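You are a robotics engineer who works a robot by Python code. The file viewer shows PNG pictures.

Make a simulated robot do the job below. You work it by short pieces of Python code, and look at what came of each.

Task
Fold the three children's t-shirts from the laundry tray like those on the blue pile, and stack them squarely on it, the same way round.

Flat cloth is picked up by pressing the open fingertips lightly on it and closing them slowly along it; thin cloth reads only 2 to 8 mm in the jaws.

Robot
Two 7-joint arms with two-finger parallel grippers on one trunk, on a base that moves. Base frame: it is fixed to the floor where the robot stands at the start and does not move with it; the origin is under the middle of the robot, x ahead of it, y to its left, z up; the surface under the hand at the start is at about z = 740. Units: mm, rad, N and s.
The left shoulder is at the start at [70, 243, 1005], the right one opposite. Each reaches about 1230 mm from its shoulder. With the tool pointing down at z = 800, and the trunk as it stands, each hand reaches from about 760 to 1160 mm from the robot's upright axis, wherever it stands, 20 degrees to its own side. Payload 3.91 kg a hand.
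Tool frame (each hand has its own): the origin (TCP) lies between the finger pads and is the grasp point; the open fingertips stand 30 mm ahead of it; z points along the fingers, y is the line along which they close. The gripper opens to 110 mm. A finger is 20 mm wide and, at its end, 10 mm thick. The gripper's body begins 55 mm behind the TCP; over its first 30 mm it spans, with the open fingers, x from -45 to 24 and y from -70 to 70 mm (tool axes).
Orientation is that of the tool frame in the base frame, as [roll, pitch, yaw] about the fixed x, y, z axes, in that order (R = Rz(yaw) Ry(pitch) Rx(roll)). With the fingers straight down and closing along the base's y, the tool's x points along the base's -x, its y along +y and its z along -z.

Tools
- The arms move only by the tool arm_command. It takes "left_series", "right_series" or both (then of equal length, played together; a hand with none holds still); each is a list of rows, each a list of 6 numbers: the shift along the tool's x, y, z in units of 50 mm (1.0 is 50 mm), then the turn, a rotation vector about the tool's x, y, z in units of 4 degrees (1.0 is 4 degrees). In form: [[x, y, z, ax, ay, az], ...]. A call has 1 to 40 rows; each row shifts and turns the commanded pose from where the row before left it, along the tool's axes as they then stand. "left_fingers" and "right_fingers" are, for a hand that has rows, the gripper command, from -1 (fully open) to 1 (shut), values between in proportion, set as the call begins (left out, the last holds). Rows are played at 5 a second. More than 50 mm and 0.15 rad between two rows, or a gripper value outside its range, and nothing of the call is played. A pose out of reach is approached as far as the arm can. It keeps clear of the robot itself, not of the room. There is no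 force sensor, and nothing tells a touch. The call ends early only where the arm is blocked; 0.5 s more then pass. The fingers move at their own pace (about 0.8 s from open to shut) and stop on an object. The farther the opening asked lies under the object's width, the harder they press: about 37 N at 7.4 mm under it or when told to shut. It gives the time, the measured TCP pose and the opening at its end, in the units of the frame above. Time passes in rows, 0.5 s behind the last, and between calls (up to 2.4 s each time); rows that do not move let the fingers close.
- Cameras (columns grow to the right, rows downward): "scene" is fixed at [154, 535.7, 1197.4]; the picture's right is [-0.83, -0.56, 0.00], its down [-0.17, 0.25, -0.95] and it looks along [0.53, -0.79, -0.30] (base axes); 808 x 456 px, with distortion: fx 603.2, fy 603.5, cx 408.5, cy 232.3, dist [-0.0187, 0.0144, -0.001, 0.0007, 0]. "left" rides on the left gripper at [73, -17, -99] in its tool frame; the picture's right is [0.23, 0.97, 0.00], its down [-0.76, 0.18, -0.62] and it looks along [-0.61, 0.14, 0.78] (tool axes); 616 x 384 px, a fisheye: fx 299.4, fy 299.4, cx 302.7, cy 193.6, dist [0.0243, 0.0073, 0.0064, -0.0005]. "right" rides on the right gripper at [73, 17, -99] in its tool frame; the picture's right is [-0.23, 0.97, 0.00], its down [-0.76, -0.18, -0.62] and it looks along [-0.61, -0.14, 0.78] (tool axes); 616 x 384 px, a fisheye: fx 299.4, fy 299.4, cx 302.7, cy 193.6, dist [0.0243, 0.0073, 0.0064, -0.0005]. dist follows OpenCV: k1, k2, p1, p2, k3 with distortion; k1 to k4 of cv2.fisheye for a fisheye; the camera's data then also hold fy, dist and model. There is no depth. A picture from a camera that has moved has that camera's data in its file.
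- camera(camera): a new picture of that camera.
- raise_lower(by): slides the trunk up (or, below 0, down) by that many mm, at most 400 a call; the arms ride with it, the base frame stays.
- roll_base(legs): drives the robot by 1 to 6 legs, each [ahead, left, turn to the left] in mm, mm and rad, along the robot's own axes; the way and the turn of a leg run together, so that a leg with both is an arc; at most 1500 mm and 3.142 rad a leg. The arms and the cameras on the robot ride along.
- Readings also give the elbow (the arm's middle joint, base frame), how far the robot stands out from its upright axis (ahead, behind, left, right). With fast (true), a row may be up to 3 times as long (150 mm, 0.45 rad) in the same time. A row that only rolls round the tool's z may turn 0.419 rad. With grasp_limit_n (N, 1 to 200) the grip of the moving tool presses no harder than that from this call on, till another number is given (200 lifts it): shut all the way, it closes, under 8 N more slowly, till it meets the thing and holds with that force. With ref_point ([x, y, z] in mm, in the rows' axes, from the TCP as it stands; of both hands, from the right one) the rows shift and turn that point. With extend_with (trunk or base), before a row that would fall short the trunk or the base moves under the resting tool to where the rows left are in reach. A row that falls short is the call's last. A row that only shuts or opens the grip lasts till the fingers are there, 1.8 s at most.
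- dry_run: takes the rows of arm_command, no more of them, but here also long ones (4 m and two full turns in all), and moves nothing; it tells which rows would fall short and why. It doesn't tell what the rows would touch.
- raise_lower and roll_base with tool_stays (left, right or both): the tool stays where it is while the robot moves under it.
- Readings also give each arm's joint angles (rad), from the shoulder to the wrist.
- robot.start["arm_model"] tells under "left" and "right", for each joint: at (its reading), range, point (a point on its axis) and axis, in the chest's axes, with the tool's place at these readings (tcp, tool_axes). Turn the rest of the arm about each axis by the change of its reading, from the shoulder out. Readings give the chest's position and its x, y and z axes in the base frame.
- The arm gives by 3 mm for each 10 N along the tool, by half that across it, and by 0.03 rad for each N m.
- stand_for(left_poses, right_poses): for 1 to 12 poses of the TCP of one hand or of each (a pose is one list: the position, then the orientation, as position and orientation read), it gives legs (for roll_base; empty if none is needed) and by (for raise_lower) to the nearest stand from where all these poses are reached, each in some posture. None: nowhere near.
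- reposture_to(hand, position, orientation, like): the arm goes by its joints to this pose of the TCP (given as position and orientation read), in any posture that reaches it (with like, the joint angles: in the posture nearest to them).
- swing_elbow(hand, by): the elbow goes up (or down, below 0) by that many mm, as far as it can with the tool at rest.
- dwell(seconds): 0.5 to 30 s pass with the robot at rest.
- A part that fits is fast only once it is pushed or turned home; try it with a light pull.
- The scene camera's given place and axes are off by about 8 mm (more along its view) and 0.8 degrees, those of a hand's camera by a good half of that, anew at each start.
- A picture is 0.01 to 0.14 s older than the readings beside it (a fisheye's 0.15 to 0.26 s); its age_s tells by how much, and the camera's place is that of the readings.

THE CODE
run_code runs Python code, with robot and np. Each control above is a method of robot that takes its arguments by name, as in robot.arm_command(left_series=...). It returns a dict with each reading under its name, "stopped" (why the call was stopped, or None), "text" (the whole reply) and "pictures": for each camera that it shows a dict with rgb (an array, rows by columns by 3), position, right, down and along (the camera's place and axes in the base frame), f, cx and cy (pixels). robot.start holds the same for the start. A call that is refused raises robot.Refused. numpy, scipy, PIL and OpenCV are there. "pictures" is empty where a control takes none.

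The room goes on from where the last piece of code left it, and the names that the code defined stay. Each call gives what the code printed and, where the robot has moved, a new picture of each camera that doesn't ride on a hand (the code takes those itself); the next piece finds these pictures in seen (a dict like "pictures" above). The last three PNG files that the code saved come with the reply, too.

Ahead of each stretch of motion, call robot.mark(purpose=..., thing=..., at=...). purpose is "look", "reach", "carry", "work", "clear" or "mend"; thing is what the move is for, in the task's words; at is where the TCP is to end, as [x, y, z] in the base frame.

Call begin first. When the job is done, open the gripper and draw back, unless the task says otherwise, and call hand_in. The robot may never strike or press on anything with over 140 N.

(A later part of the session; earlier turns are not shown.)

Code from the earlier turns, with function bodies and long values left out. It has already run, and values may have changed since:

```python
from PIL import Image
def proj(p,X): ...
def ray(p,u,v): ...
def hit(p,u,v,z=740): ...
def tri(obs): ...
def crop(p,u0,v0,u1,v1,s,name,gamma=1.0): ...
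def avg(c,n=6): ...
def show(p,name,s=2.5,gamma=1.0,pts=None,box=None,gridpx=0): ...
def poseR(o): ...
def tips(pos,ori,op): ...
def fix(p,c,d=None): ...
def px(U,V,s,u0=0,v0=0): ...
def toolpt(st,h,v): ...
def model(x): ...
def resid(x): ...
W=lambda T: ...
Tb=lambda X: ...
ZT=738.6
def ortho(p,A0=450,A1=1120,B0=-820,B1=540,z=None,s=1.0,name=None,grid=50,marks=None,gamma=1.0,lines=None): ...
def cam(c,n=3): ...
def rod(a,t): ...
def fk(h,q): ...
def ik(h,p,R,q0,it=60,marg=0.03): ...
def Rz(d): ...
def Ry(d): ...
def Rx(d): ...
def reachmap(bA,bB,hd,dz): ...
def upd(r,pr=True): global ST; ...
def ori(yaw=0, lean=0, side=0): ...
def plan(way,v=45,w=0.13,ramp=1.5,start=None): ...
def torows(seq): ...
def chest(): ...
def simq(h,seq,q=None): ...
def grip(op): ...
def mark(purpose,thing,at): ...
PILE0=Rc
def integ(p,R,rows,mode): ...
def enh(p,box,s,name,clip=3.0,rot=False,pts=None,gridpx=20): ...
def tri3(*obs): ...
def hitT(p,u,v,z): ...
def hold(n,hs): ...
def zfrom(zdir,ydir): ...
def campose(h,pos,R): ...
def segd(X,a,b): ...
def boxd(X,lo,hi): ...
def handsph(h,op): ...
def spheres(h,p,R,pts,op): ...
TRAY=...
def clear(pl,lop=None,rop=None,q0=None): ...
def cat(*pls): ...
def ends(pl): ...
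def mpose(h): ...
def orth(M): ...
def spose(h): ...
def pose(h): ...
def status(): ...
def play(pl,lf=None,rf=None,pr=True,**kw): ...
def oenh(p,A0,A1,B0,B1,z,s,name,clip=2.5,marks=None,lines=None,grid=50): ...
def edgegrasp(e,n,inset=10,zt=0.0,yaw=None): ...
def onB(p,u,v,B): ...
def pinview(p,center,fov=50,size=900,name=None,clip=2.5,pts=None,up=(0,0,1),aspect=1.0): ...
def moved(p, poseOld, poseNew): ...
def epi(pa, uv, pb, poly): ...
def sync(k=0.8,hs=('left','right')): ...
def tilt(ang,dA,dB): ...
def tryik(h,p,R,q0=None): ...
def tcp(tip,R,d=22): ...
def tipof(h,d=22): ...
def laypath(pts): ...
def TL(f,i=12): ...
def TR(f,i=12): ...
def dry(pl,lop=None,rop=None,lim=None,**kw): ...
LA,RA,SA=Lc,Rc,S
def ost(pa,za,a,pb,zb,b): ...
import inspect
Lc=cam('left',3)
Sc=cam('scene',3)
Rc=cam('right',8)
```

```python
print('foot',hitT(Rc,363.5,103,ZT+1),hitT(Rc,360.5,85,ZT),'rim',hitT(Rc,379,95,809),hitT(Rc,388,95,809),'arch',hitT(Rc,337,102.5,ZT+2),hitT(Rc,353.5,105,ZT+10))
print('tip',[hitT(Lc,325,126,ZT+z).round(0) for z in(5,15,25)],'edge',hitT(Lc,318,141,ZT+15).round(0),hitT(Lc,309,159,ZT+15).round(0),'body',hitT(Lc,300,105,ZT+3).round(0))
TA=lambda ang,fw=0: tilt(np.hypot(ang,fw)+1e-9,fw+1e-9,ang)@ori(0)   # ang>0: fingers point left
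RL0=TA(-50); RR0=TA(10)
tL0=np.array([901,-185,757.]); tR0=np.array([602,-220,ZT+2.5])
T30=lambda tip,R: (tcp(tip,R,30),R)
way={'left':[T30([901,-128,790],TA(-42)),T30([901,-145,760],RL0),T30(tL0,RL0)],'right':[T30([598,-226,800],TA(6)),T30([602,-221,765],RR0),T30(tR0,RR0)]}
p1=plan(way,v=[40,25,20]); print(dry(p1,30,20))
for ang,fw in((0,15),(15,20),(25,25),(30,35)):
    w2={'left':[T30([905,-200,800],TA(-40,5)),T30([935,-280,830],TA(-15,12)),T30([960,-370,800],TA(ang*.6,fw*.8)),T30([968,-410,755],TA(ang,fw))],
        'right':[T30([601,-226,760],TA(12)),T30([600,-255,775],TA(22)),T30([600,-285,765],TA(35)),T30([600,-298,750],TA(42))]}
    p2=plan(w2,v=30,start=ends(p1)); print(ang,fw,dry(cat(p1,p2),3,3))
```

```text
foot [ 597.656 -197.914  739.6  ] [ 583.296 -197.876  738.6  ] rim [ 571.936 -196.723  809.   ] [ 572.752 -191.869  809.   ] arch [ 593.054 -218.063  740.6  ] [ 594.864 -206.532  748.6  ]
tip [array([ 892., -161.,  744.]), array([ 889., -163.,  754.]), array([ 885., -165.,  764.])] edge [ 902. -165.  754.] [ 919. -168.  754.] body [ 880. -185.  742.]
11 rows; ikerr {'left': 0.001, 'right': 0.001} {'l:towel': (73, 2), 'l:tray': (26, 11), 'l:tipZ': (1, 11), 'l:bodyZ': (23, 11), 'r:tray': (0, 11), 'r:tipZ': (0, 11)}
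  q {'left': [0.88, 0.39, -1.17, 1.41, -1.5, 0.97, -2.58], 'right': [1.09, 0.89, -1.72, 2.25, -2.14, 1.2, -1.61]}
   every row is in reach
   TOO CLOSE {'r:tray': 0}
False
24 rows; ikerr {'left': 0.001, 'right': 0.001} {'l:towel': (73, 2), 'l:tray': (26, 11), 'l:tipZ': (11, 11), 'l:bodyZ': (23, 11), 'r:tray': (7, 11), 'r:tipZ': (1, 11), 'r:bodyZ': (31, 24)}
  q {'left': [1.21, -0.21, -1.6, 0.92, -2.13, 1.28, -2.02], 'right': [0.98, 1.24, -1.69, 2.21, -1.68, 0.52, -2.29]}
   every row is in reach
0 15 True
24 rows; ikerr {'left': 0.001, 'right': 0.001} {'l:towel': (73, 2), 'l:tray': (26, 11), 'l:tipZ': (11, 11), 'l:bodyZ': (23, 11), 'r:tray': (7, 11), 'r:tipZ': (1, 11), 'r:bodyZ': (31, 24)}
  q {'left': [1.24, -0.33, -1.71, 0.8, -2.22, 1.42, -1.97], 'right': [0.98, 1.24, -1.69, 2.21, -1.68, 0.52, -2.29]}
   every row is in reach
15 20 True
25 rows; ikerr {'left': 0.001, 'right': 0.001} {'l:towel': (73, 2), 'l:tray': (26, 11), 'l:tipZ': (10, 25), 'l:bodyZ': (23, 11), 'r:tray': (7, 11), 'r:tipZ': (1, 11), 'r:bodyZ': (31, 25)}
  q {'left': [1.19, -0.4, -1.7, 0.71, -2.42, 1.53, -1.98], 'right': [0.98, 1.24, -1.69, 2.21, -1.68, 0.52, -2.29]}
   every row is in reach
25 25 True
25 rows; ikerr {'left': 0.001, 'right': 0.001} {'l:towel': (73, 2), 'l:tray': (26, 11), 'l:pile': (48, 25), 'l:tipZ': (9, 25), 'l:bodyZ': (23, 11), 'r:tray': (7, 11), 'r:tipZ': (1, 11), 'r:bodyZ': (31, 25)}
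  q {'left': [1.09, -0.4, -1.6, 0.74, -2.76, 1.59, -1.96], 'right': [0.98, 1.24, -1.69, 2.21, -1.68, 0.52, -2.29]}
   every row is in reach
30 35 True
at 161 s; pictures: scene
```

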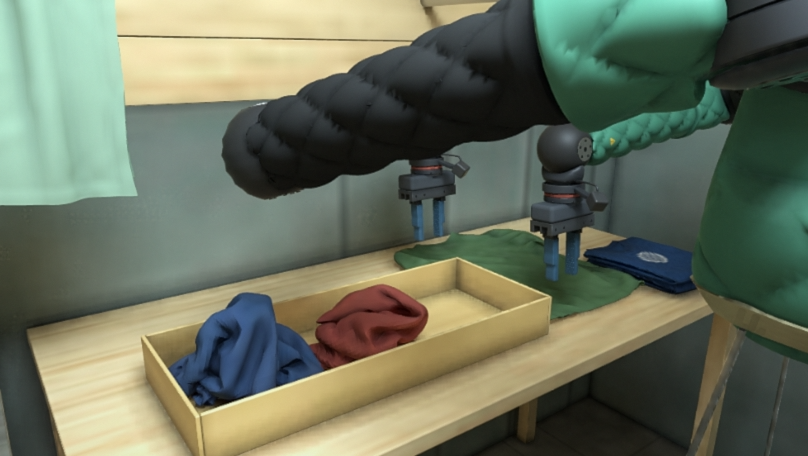

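```python
sync()
RR0=TA(11); tR0=np.array([604,-221,ZT+2.5])
way={'left':[T30([901,-135,790],TA(-42)),T30([901,-148,761],RL0)],'right':[T30([599,-227,798],TA(7)),T30([604,-222,763],RR0)]}
p1=plan(way,v=[40,25]); assert dry(p1,30,20)
mark('reach','green t-shirt, left sleeve and left hem corner',T30(tL0,RL0)[0])
play(p1,lf=30,rf=20)
Lc=cam('left',4); Rc=cam('right',4)
enh(Lc,(180,20,440,260),4,'l.png',2.0); enh(Rc,(200,40,420,260),4,'r.png',2.0)
```

```text
9 rows; ikerr {'left': 0.0, 'right': 0.001} {'l:towel': (74, 2), 'l:tray': (30, 9), 'l:tipZ': (5, 9), 'l:bodyZ': (27, 9), 'r:tray': (2, 9), 'r:tipZ': (21, 9)}
  q {'left': [0.87, 0.44, -1.15, 1.43, -1.48, 0.99, -2.61], 'right': [1.11, 0.91, -1.7, 2.27, -2.1, 1.2, -1.62]}
   every row is in reach
t 163.6 stopped None
  left [ 903.1 -123.4  778.9] dev [ 2.1  1.6 -1.4] [ 0.  -0.1 -0.2] open 29.8 elbow [518. 348. 938.] q [ 0.87  0.45 -1.15  1.44 -1.48  0.99 -2.61]
  right [ 604.3 -225.9  792.6] dev [0.3 1.8 0.2] [-0.2  0.2  0.2] open 20.3 elbow [ 542. -750. 1086.] q [ 1.1   0.92 -1.69  2.29 -2.11  1.22 -1.61]
at 164 s; pictures: scene, l.png, r.png
```

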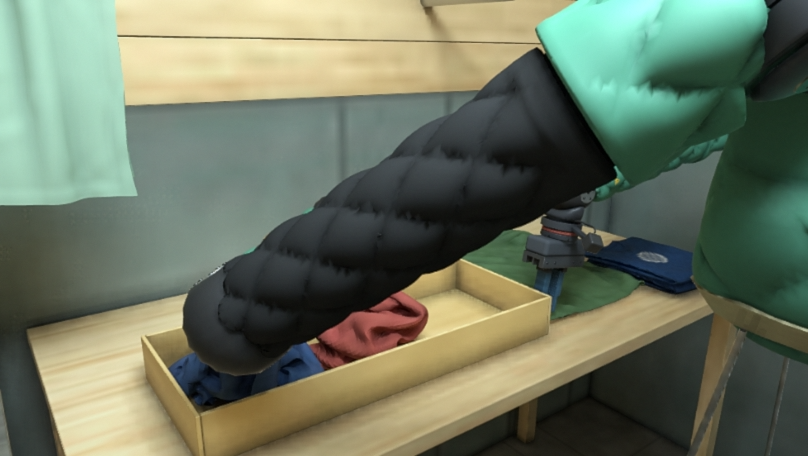

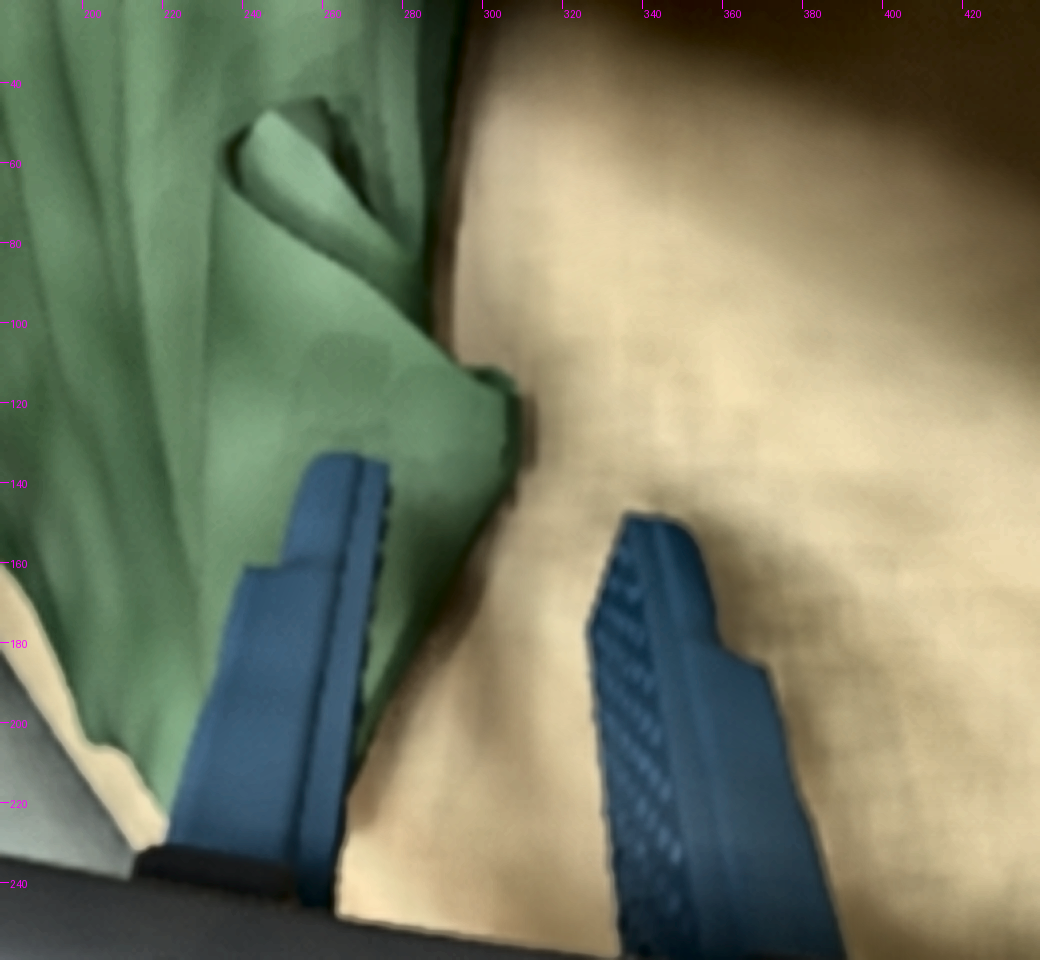

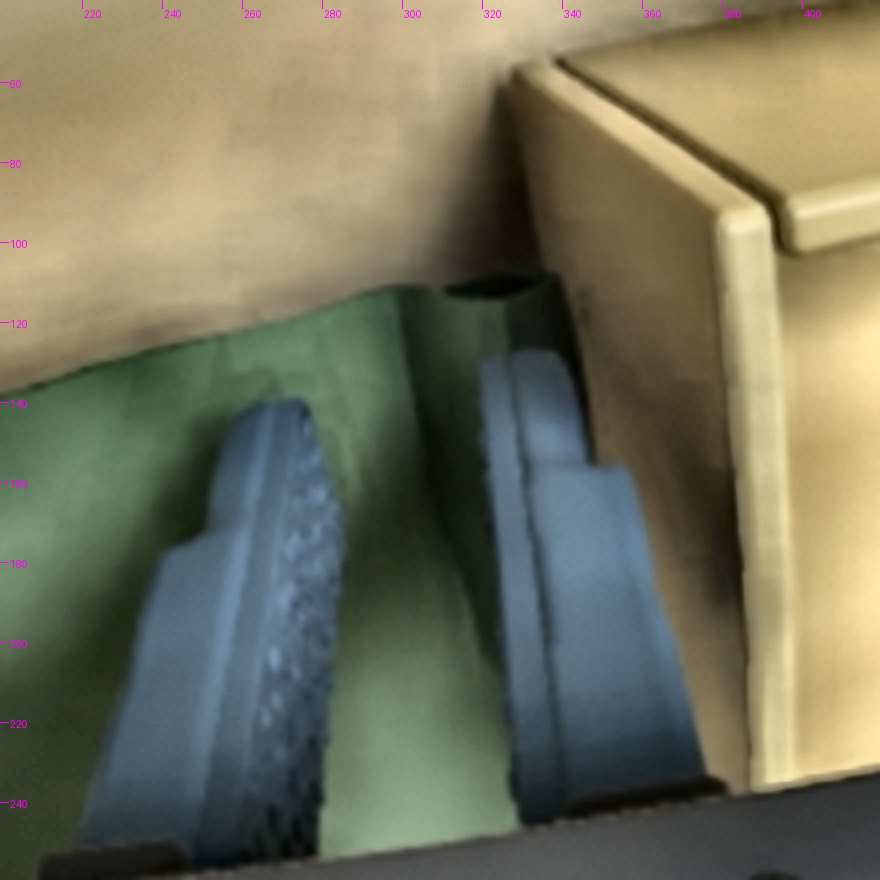

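```python
print(Tb(Lc['position']))
for (u,v) in((308,116),(309,128),(305,146),(290,172),(272,205),(295,111),(237,67)):
    print((u,v),[hitT(Lc,u,v,ZT+z).round(0).tolist() for z in(2,8,14,20,26)])
enh(Lc,(260,90,340,220),7,'l.png',2.0,gridpx=10)
print([hitT(Rc,u,v,ZT+z).round(1).tolist() for u,v,z in((338,108,2),(297,111,2),(324,113,8),(328,58,0))])
```

```text
[823.708 -56.554 855.835]
(308, 116) [[892.0, -167.0, 741.0], [888.0, -162.0, 747.0], [885.0, -156.0, 753.0], [881.0, -150.0, 759.0], [878.0, -144.0, 765.0]]
(309, 128) [[898.0, -164.0, 741.0], [894.0, -159.0, 747.0], [890.0, -153.0, 753.0], [886.0, -147.0, 759.0], [883.0, -142.0, 765.0]]
(305, 146) [[910.0, -164.0, 741.0], [906.0, -158.0, 747.0], [901.0, -152.0, 753.0], [897.0, -147.0, 759.0], [892.0, -141.0, 765.0]]
(290, 172) [[934.0, -171.0, 741.0], [928.0, -165.0, 747.0], [923.0, -159.0, 753.0], [917.0, -153.0, 759.0], [911.0, -147.0, 765.0]]
(272, 205) [[972.0, -181.0, 741.0], [964.0, -175.0, 747.0], [957.0, -168.0, 753.0], [949.0, -162.0, 759.0], [941.0, -155.0, 765.0]]
(295, 111) [[894.0, -179.0, 741.0], [890.0, -172.0, 747.0], [887.0, -166.0, 753.0], [883.0, -160.0, 759.0], [879.0, -153.0, 765.0]]
(237, 67) [[890.0, -253.0, 741.0], [887.0, -243.0, 747.0], [883.0, -232.0, 753.0], [880.0, -222.0, 759.0], [876.0, -212.0, 765.0]]
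[[598.8, -195.8, 740.6], [594.0, -218.2, 740.6], [596.9, -205.0, 746.6], [570.3, -195.5, 738.6]]
at 164 s; pictures: l.png
```

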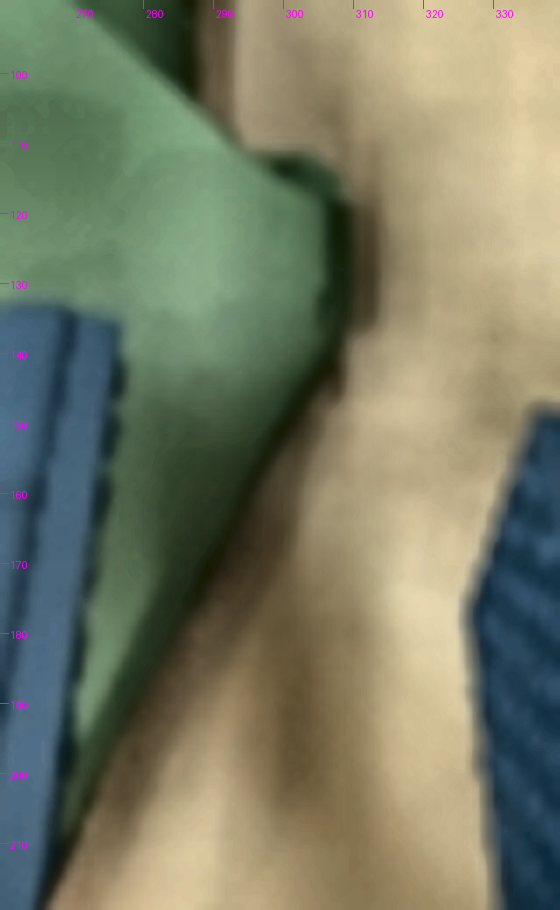

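```python
sync()
RL0=TA(-18); tL0=np.array([900,-171,746.5]); tR0=np.array([606,-220,ZT+2.5])
way={'left':[T30([900,-160,772],TA(-32)),T30([900,-170,765],TA(-20)),T30(tL0,RL0)],'right':[T30([605,-220.5,760],RR0),T30([606,-220,752],RR0),T30(tR0,RR0)]}
p1=plan(way,v=[30,25,14]); assert dry(p1,28,20,lim={'tray':-2})
mark('reach','green t-shirt, left sleeve and left hem corner',T30(tL0,RL0)[0])
play(p1,lf=27,rf=20)
Lc=cam('left',3); Rc=cam('right',3)
a=enh(Lc,(200,40,400,240),3,None,2.0); b=enh(Rc,(200,40,400,240),3,None,2.0)
def side(ims,name):
    I=Image.new('RGB',(sum(i.width for i in ims),max(i.height for i in ims))); x=0
    for i in ims: I.paste(i,(x,0)); x+=i.width
    I.save(name)
side([a,b],'l.png')
```

```text
7 rows; ikerr {'left': 0.001, 'right': 0.0} {'l:towel': (92, 5), 'l:tray': (38, 1), 'l:tipZ': (1, 7), 'l:bodyZ': (36, 1), 'r:tray': (0, 6), 'r:tipZ': (0, 7)}
  q {'left': [1.09, 0.33, -1.43, 1.42, -1.84, 1.23, -2.2], 'right': [1.08, 0.9, -1.7, 2.24, -2.13, 1.18, -1.63]}
   every row is in reach
t 165.3 stopped None
  left [ 897.9 -163.3  776.7] dev [-2.1 -1.6  1.7] [-0.1 -0.2 -0.1] open 26.5 elbow [ 592.  297. 1016.] q [ 1.09  0.34 -1.42  1.45 -1.84  1.23 -2.18]
  right [ 605.2 -225.4  775. ] dev [-0.8  0.3  4.5] [-0.4  0.1  0.1] open 20.3 elbow [ 543. -745. 1078.] q [ 1.08  0.9  -1.7   2.26 -2.14  1.21 -1.62]
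at 165 s; pictures: scene, l.png
```

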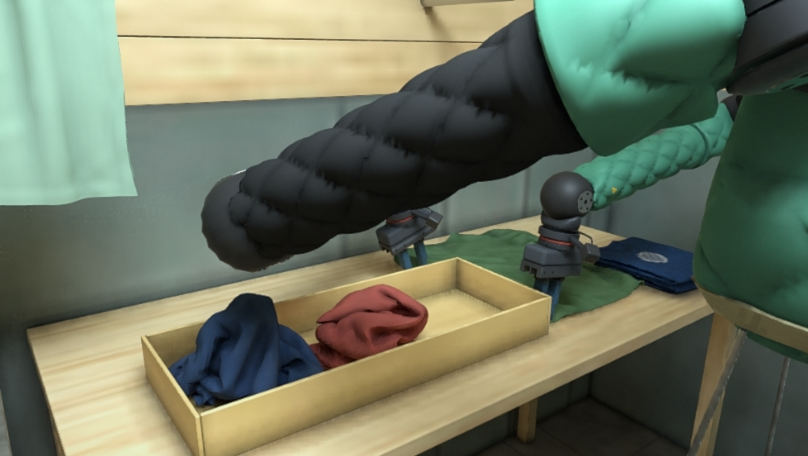

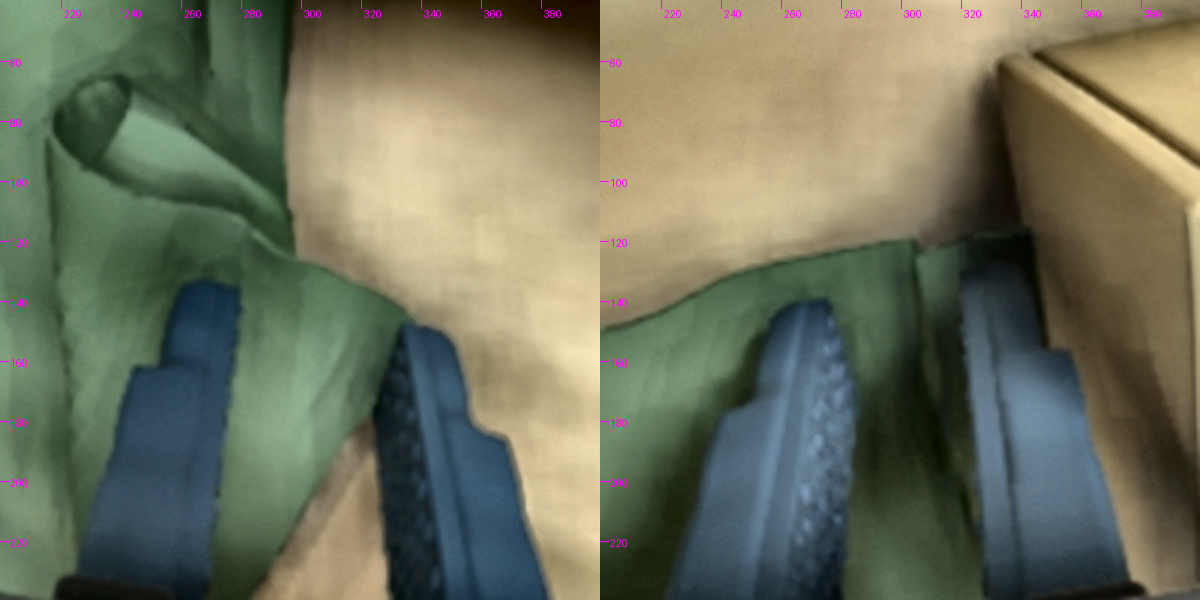

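```python
mark('work','green t-shirt, pinch the left side',T30(tL0,RL0)[0])
play(hold(2,['left','right']),lf=0,rf=0)
Lc=cam('left',3); Rc=cam('right',3)
side([enh(Lc,(200,40,400,240),3,None,2.0),enh(Rc,(200,40,400,240),3,None,2.0)],'l.png')
```

```text
t 170.8 stopped None
  left [ 899.2 -163.3  774.4] dev [-0.8 -1.6 -0.6] [-0.1  0.1 -0.2] open 2.9 elbow [ 595.  299. 1017.] q [ 1.09  0.34 -1.42  1.45 -1.84  1.23 -2.18]
  right [ 606.8 -225.6  774.1] dev [0.8 0.2 3.6] [-0.3 -0.3 -0.3] open 2.9 elbow [ 541. -748. 1074.] q [ 1.08  0.9  -1.7   2.26 -2.14  1.2  -1.61]
at 171 s; pictures: scene, l.png
```

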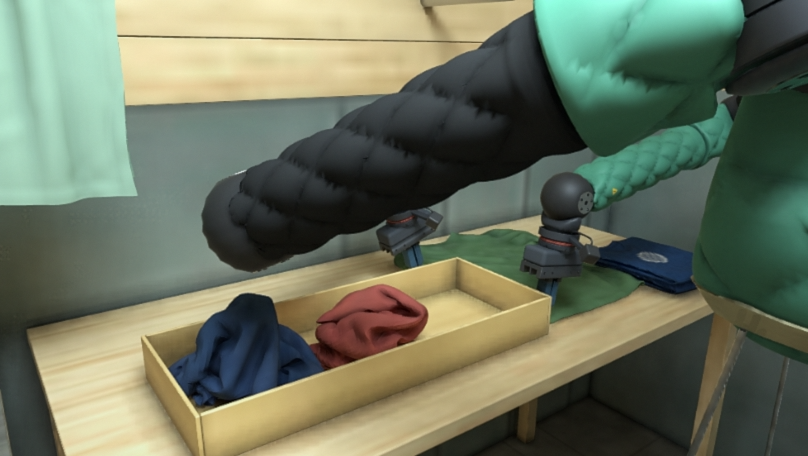

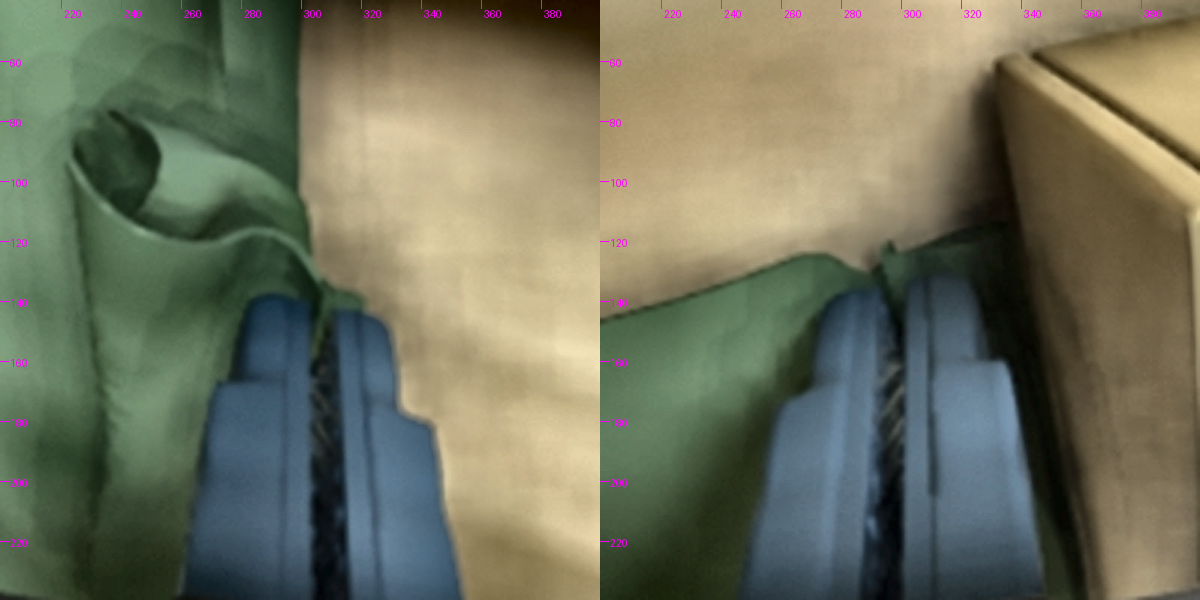

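```python
w2={'left':[T30([906,-178,785],TA(-18,4)),T30([935,-215,835],TA(-12,10)),T30([955,-280,860],TA(0,15))],
    'right':[T30([605,-221,756],TA(12)),T30([603,-232,770],TA(16)),T30([601,-255,776],TA(24))]}
p2=plan(w2,v=30); assert dry(p2,3,3)
mark('work','green t-shirt, fold the left side over',T30([968,-410,755],TA(20,22))[0])
play(p2)
```

```text
8 rows; ikerr {'left': 0.0, 'right': 0.001} {'l:towel': (85, 3), 'l:tipZ': (18, 1), 'r:tray': (8, 1), 'r:tipZ': (6, 1)}
  q {'left': [1.3, 0.08, -1.53, 1.33, -2.08, 1.42, -1.96], 'right': [1.05, 1.09, -1.65, 2.3, -2.03, 0.94, -1.8]}
   every row is in reach
t 173.4 stopped None
  left [ 946.  -281.4  887.1] dev [-1.3 -1.4 -1.9] [-0.3  0.1 -0.2] open 2.9 elbow [ 661.  169. 1106.] q [ 1.29  0.09 -1.52  1.36 -2.1   1.43 -1.95]
  right [ 601.2 -267.7  805.1] dev [ 0.2 -0.5  1.7] [-0.1 -0.2 -0.1] open 2.2 elbow [ 478. -811. 1109.] q [ 1.05  1.09 -1.65  2.32 -2.06  0.94 -1.78]
at 174 s; pictures: scene
```

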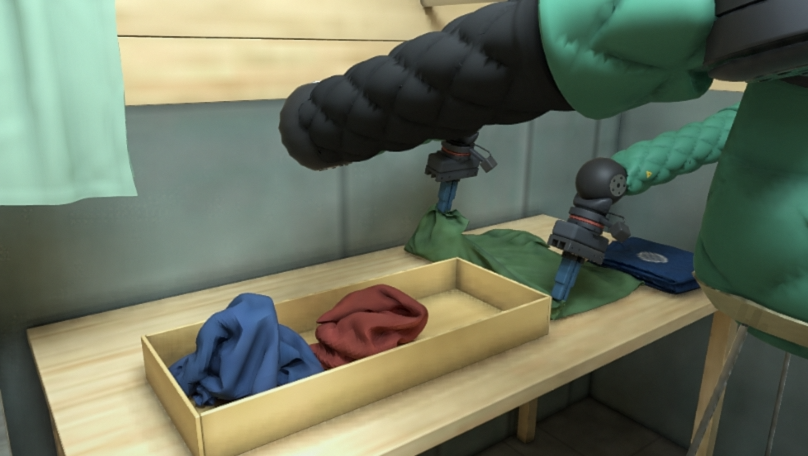

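```python
Lc=cam('left',3); Rc=cam('right',3)
enh(Lc,(0,0,616,300),2,'l.png',2.0,gridpx=40); enh(Rc,(0,0,616,300),2,'r.png',2.0,gridpx=40)
Sc=cam('scene',3); enh(Sc,(360,170,720,340),3.5,'s.png',2.0)
```

```text
at 174 s; pictures: l.png, r.png, s.png
```

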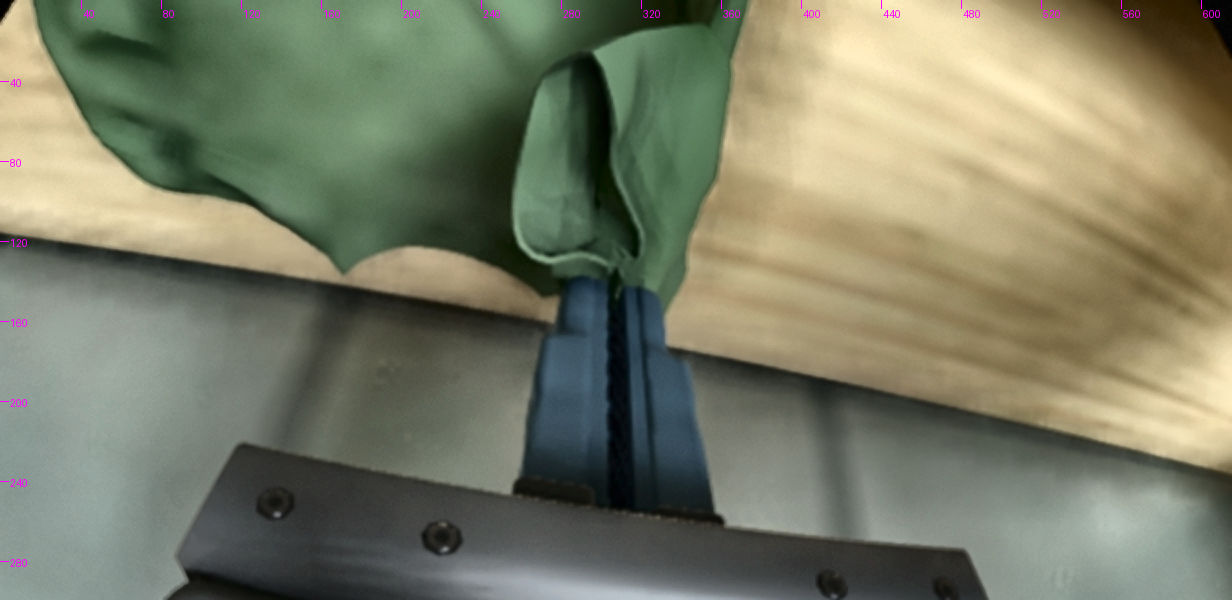

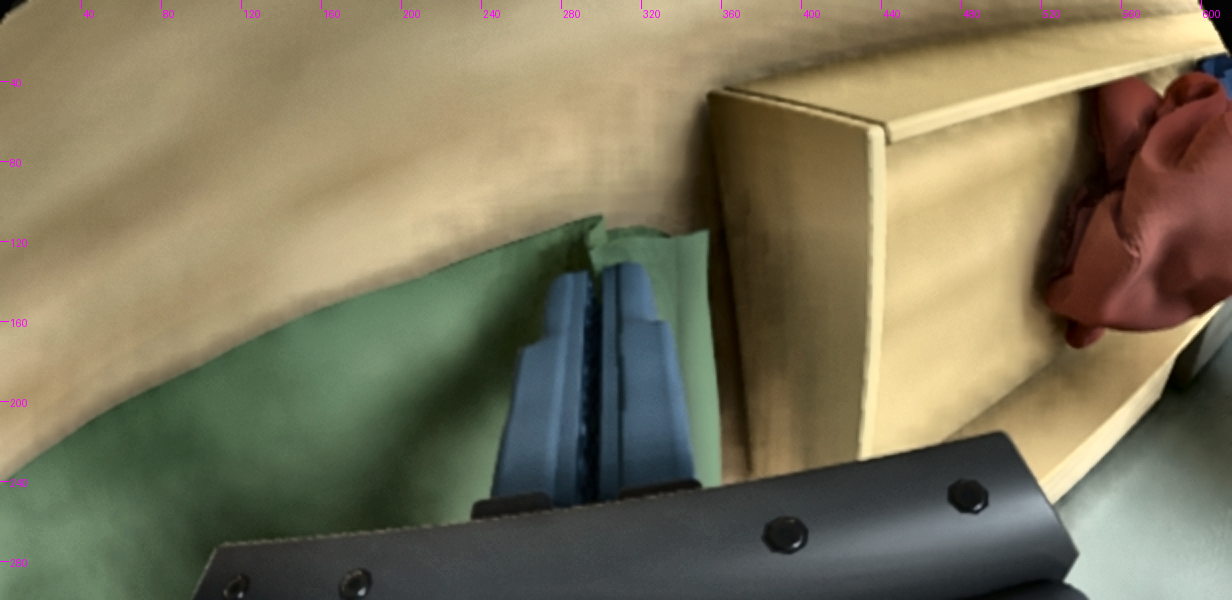

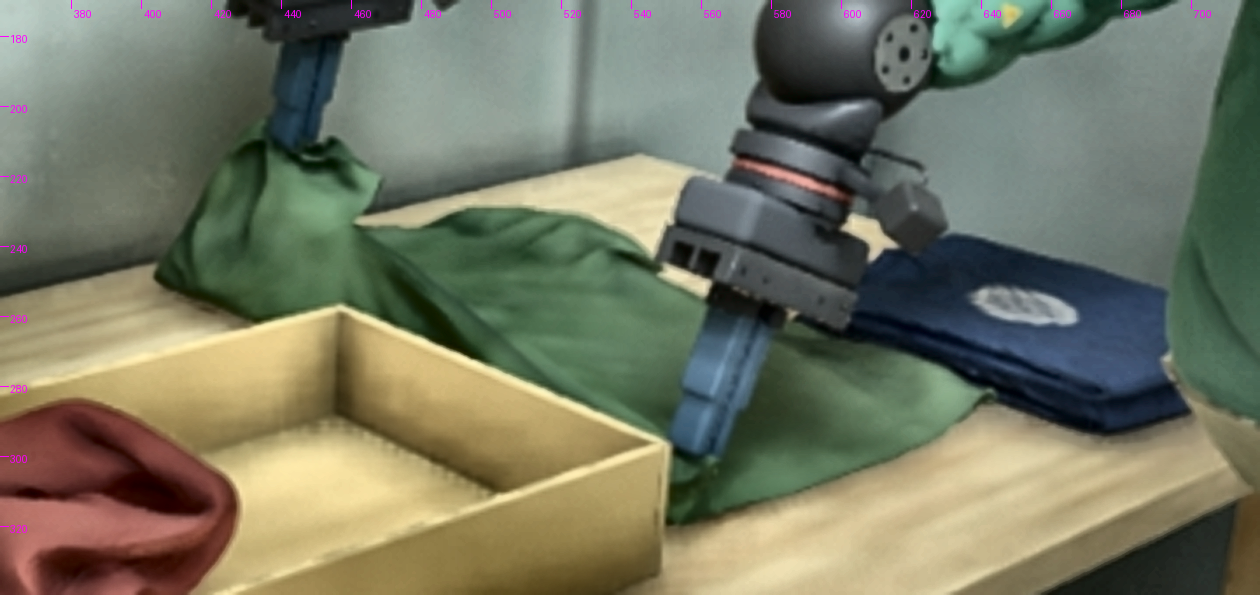

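```python
print([hitT(Rc,353,115,ZT+z).round(0).tolist() for z in(2,10,20)],[hitT(Rc,300,107,ZT+z).round(0).tolist() for z in(2,10,20)])
sync(hs=('right',))
p3=plan({'right':[T30([602,-274,768],TA(18)),T30([603,-284,750],TA(10))]},v=25); assert dry(p3,3,3)
mark('mend','green t-shirt, left hem corner',T30([603,-284,750],TA(10))[0])
play(p3)
Rc=cam('right',4); enh(Rc,(200,40,420,260),4,'r.png',2.0)
```

```text
[[614.0, -205.0, 741.0], [610.0, -210.0, 749.0], [605.0, -215.0, 759.0]] [[596.0, -240.0, 741.0], [593.0, -242.0, 749.0], [588.0, -245.0, 759.0]]
4 rows; ikerr {'left': 0.0, 'right': 0.001} {'r:tray': (52, 4), 'r:tipZ': (10, 4)}
  q {'right': [1.07, 1.03, -1.7, 2.28, -2.11, 1.17, -1.72]}
   every row is in reach
t 175.1 stopped None
  left [ 946.1 -281.1  887.5] dev [-1.2 -1.1 -1.5] [-0.3  0.1 -0.1] open 2.9 elbow [ 664.  168. 1105.] q [ 1.29  0.09 -1.52  1.36 -2.1   1.43 -1.94]
  right [ 601.7 -288.5  778.9] dev [-1.3  0.7 -0.6] [ 0.  -0.1 -0.1] open 2.2 elbow [ 498. -791. 1103.] q [ 1.09  1.03 -1.71  2.3  -2.12  1.17 -1.7 ]
at 175 s; pictures: scene, r.png
```

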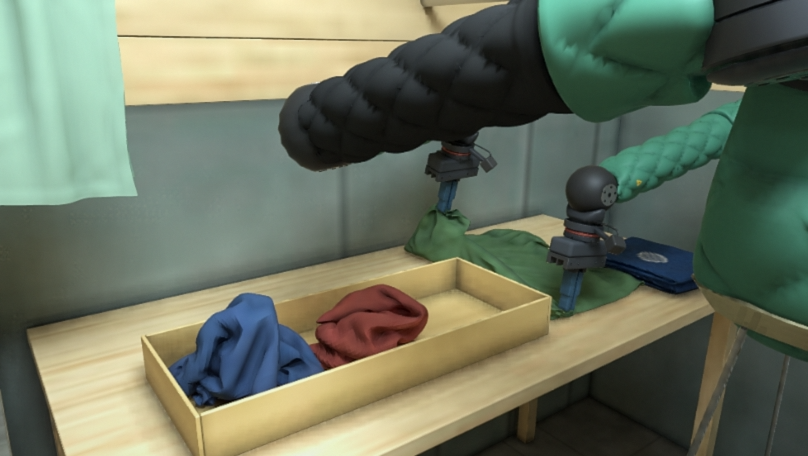

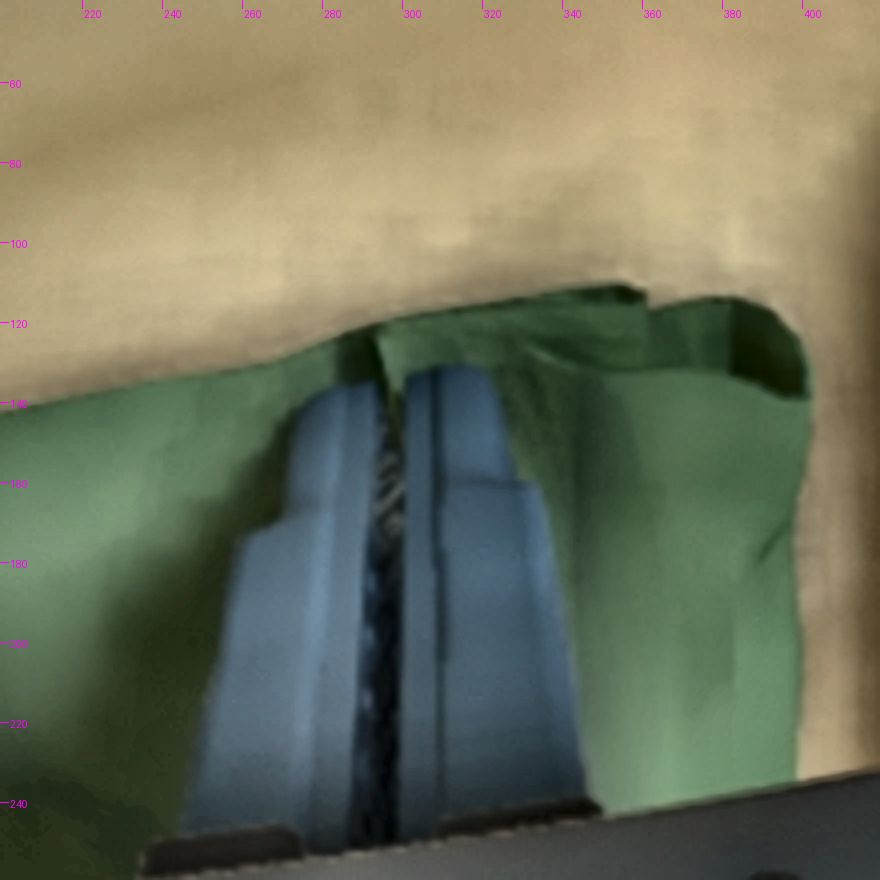

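```python
print([hitT(Rc,402,135,ZT+z).round(0).tolist() for z in(6,12,18)],[hitT(Rc,399,220,ZT+z).round(0).tolist() for z in(6,12,18)],hitT(Rc,361,113,ZT+4).round(0),hitT(Rc,250,131,ZT+2).round(0))
Lc=cam('left',3)
oenh(Lc,820,1100,-480,-160,5,2.5,'l.png')
enh(Rc,(0,0,616,300),2,'r.png',2.0,gridpx=40)
```

```text
[[613.0, -228.0, 745.0], [609.0, -231.0, 751.0], [606.0, -234.0, 757.0]] [[677.0, -233.0, 745.0], [671.0, -235.0, 751.0], [664.0, -237.0, 757.0]] [ 595. -250.  743.] [ 589. -306.  741.]
at 175 s; pictures: l.png, r.png
```

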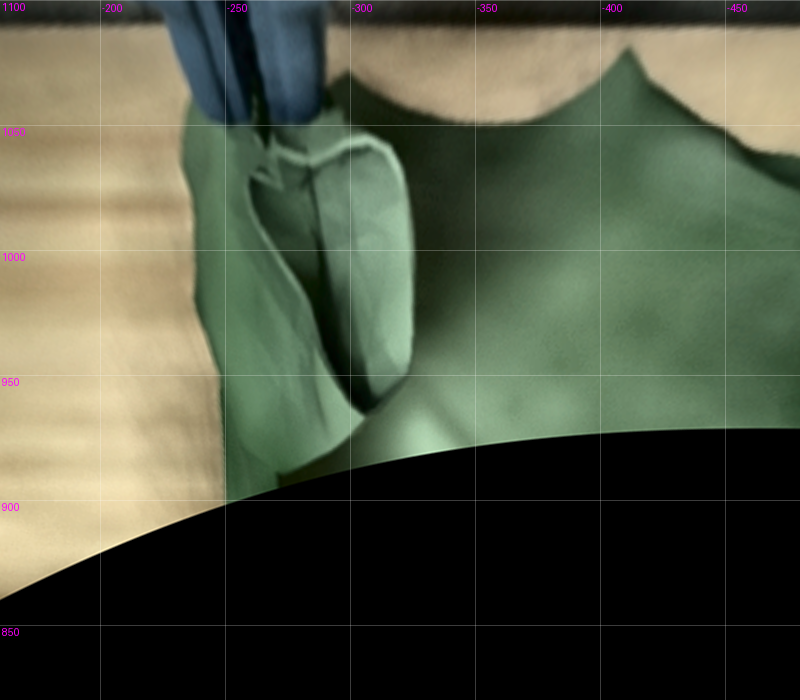

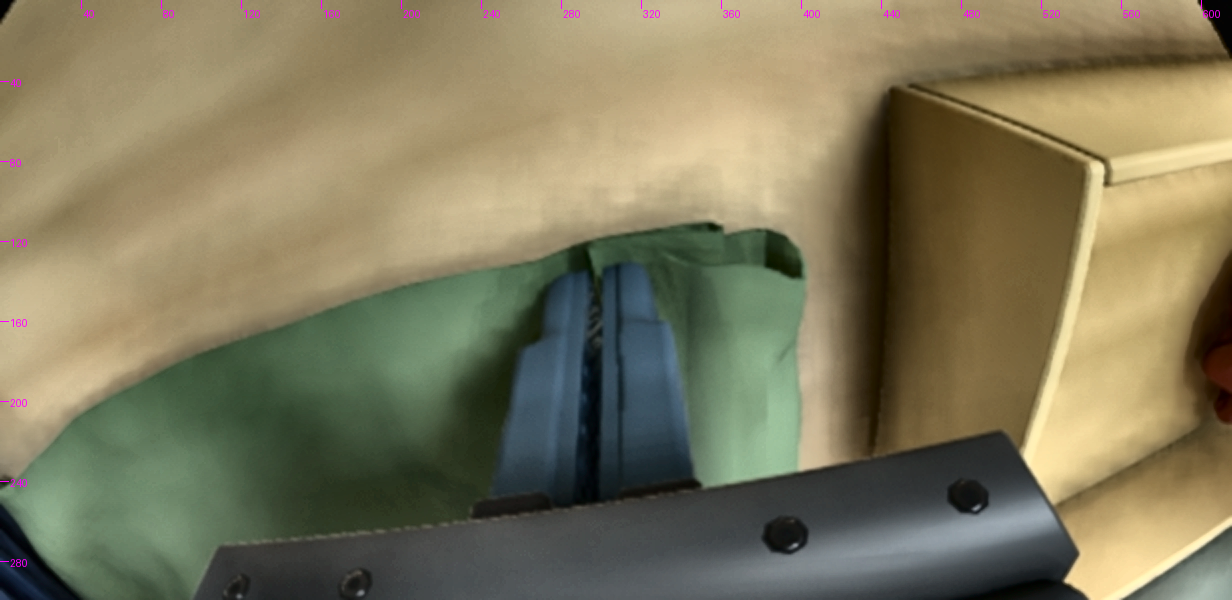

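```python
w2={'left':[T30([961,-340,835],TA(8,18)),T30([966,-385,790],TA(16,21)),T30([967,-400,762],TA(22,23))],
    'right':[T30([601,-305,758],TA(18)),T30([599,-330,758],TA(28)),T30([598,-342,751],TA(35))]}
p2=plan(w2,v=28); assert dry(p2,3,3)
mark('work','green t-shirt, fold the left side over',T30([967,-400,762],TA(22,23))[0])
play(p2)
Lc=cam('left',3); Rc=cam('right',3)
enh(Lc,(0,0,616,300),2,'l.png',2.0,gridpx=40); enh(Rc,(0,0,616,300),2,'r.png',2.0,gridpx=40)
side([oenh(Lc,780,1100,-480,-160,6,1.9,None),oenh(Rc,540,860,-480,-160,6,1.9,None)],'o.png')
```

```text
8 rows; ikerr {'left': 0.0, 'right': 0.0} {'l:tipZ': (18, 8), 'r:tray': (58, 1), 'r:pile': (53, 8), 'r:tipZ': (7, 8), 'r:bodyZ': (45, 8)}
  q {'left': [1.24, -0.35, -1.76, 0.79, -2.28, 1.5, -1.95], 'right': [1.01, 1.29, -1.7, 2.23, -1.76, 0.63, -2.23]}
   every row is in reach
t 177.3 stopped None
  left [ 955.8 -411.6  790.7] dev [ 0.3 -0.6  3.2] [-0.3  0.2  0.2] open 2.7 elbow [ 633.  -57. 1098.] q [ 1.27 -0.33 -1.77  0.84 -2.25  1.5  -1.92]
  right [ 599.  -357.5  777.6] dev [1.  1.7 2. ] [-0.2 -0.1 -0.2] open 2.2 elbow [ 386. -869. 1148.] q [ 1.    1.3  -1.68  2.25 -1.79  0.64 -2.2 ]
at 177 s; pictures: scene, l.png, r.png, o.png
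```

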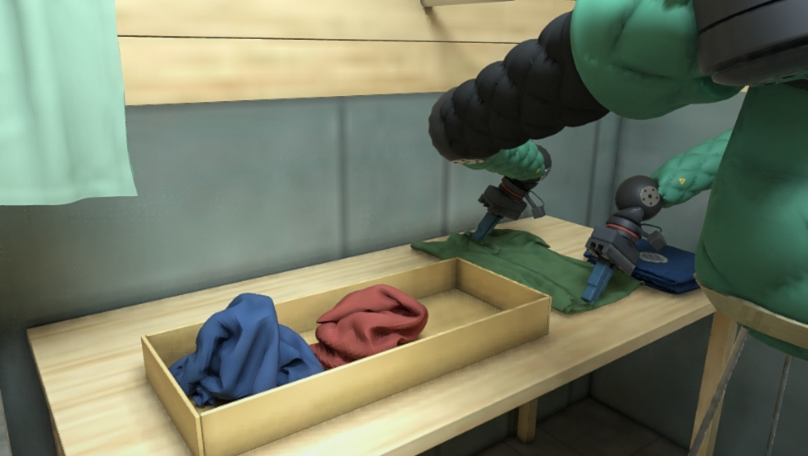

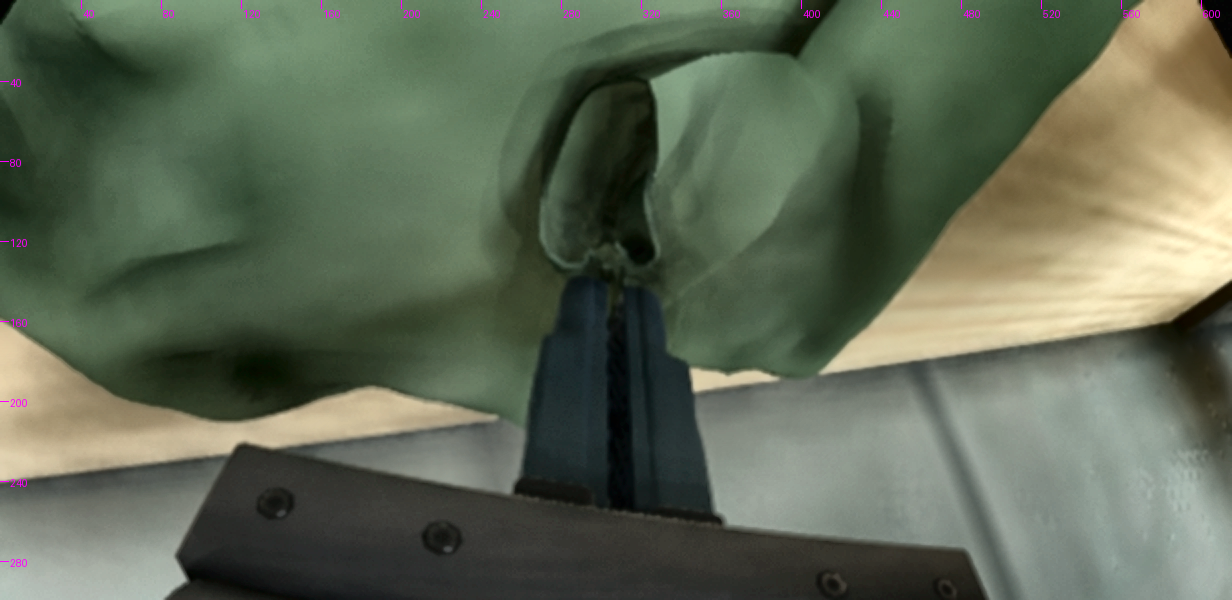

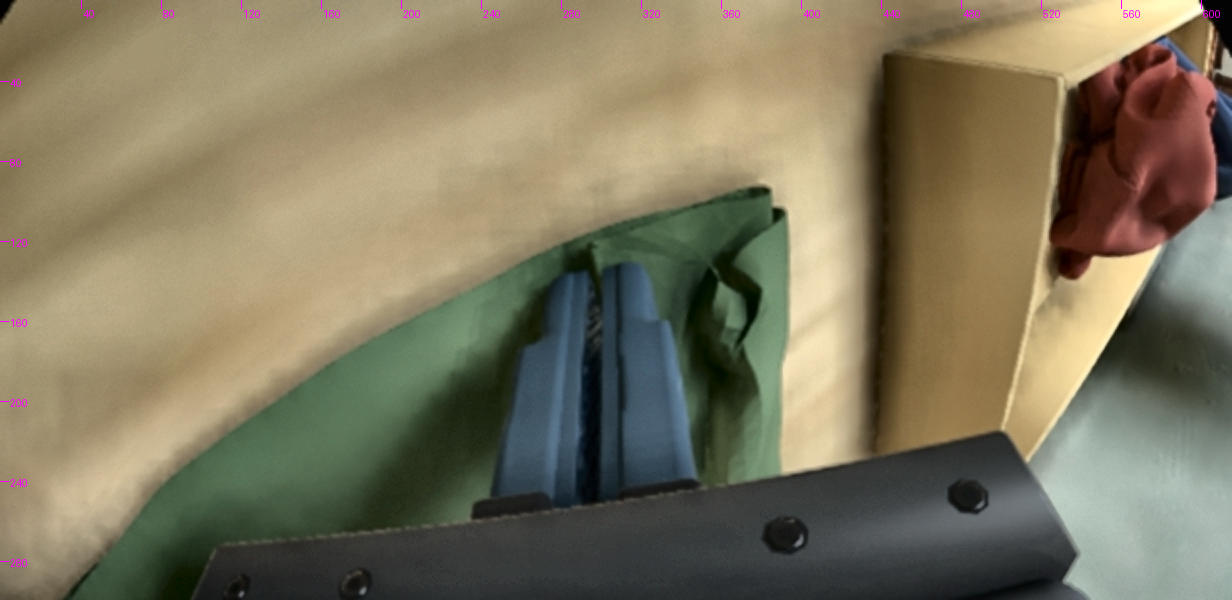

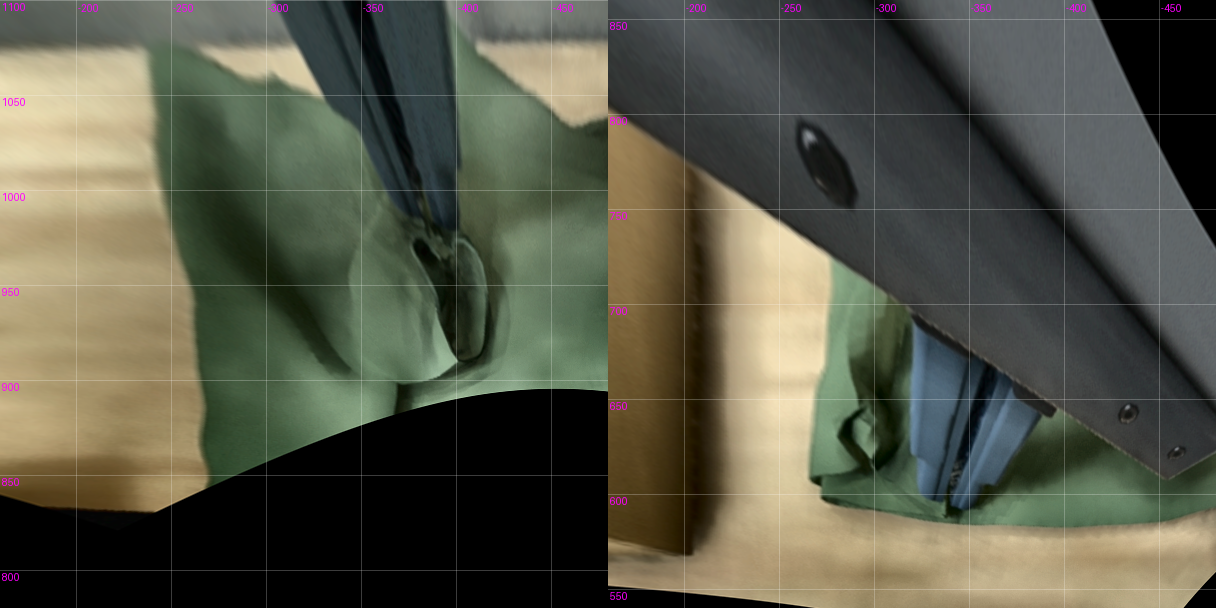

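```python
Sc=cam('scene',4); enh(Sc,(395,205,575,300),7,'s.png',2.5,gridpx=10)
print(Tb(Lc['position']))
print(tri3((Lc,406,188),(Sc,411,246)))
print([hitT(Lc,406,188,ZT+z).round(0).tolist() for z in(2,8,14,20)])
```

```text
[ 845.082 -457.306  841.849]
(array([1046.8, -266.9,  754.5]), array([2.6, 2.6]))
[[1087.0, -230.0, 741.0], [1072.0, -244.0, 747.0], [1058.0, -257.0, 753.0], [1044.0, -271.0, 759.0]]
at 177 s; pictures: s.png
```

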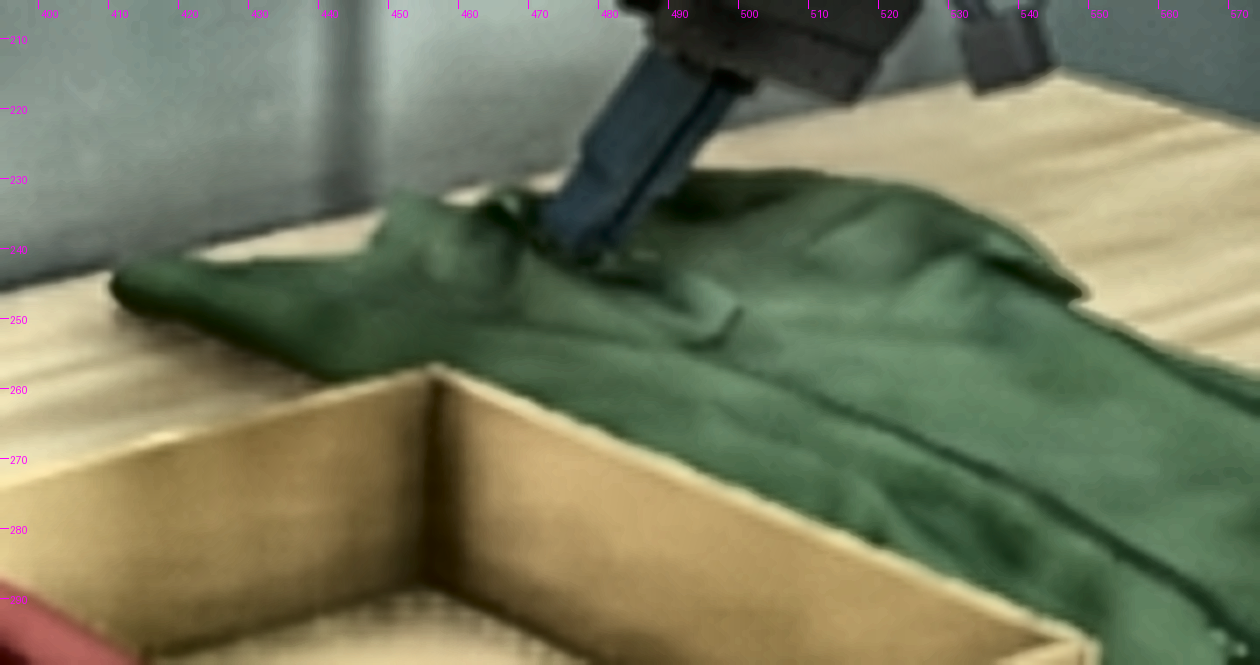

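```python
mark('clear','green t-shirt, left side',T30([967,-410,790],TA(22,23))[0])
w0={'left':[T30([967,-402,757],TA(22,23))],'right':[T30([598,-342,749],TA(35))]}
p0=plan(w0,v=20)
w3={'left':[T30([960,-412,785],TA(20,21)),T30([890,-370,850],TA(8,14)),T30([740,-340,870],TA(0,4)),T30([640,-410,860],TA(-3,0)),T30([603,-480,835],TA(-5,0))],
    'right':[T30([598,-358,772],TA(33)),T30([610,-480,850],TA(20)),T30([720,-620,870],TA(8)),T30([860,-610,860],TA(0,0)),T30([912,-560,835],TA(0,-3))]}
p3=plan(w3,v=[25,45,48,48,40],start=ends(p0)); ok=dry(cat(p0,p3),30,30)
```

```text
16 rows; ikerr {'left': 0.001, 'right': 0.001} {'l:tipZ': (8, 1), 'r:pile': (52, 1), 'r:tipZ': (-1, 1), 'r:bodyZ': (43, 1)}
  q {'left': [1.11, -0.14, -1.57, 1.67, -2.03, 1.59, -1.45], 'right': [1.27, 1.08, -1.53, 1.59, -1.69, 1.4, -2.53]}
   every row is in reach
at 177 s; pictures: scene
```

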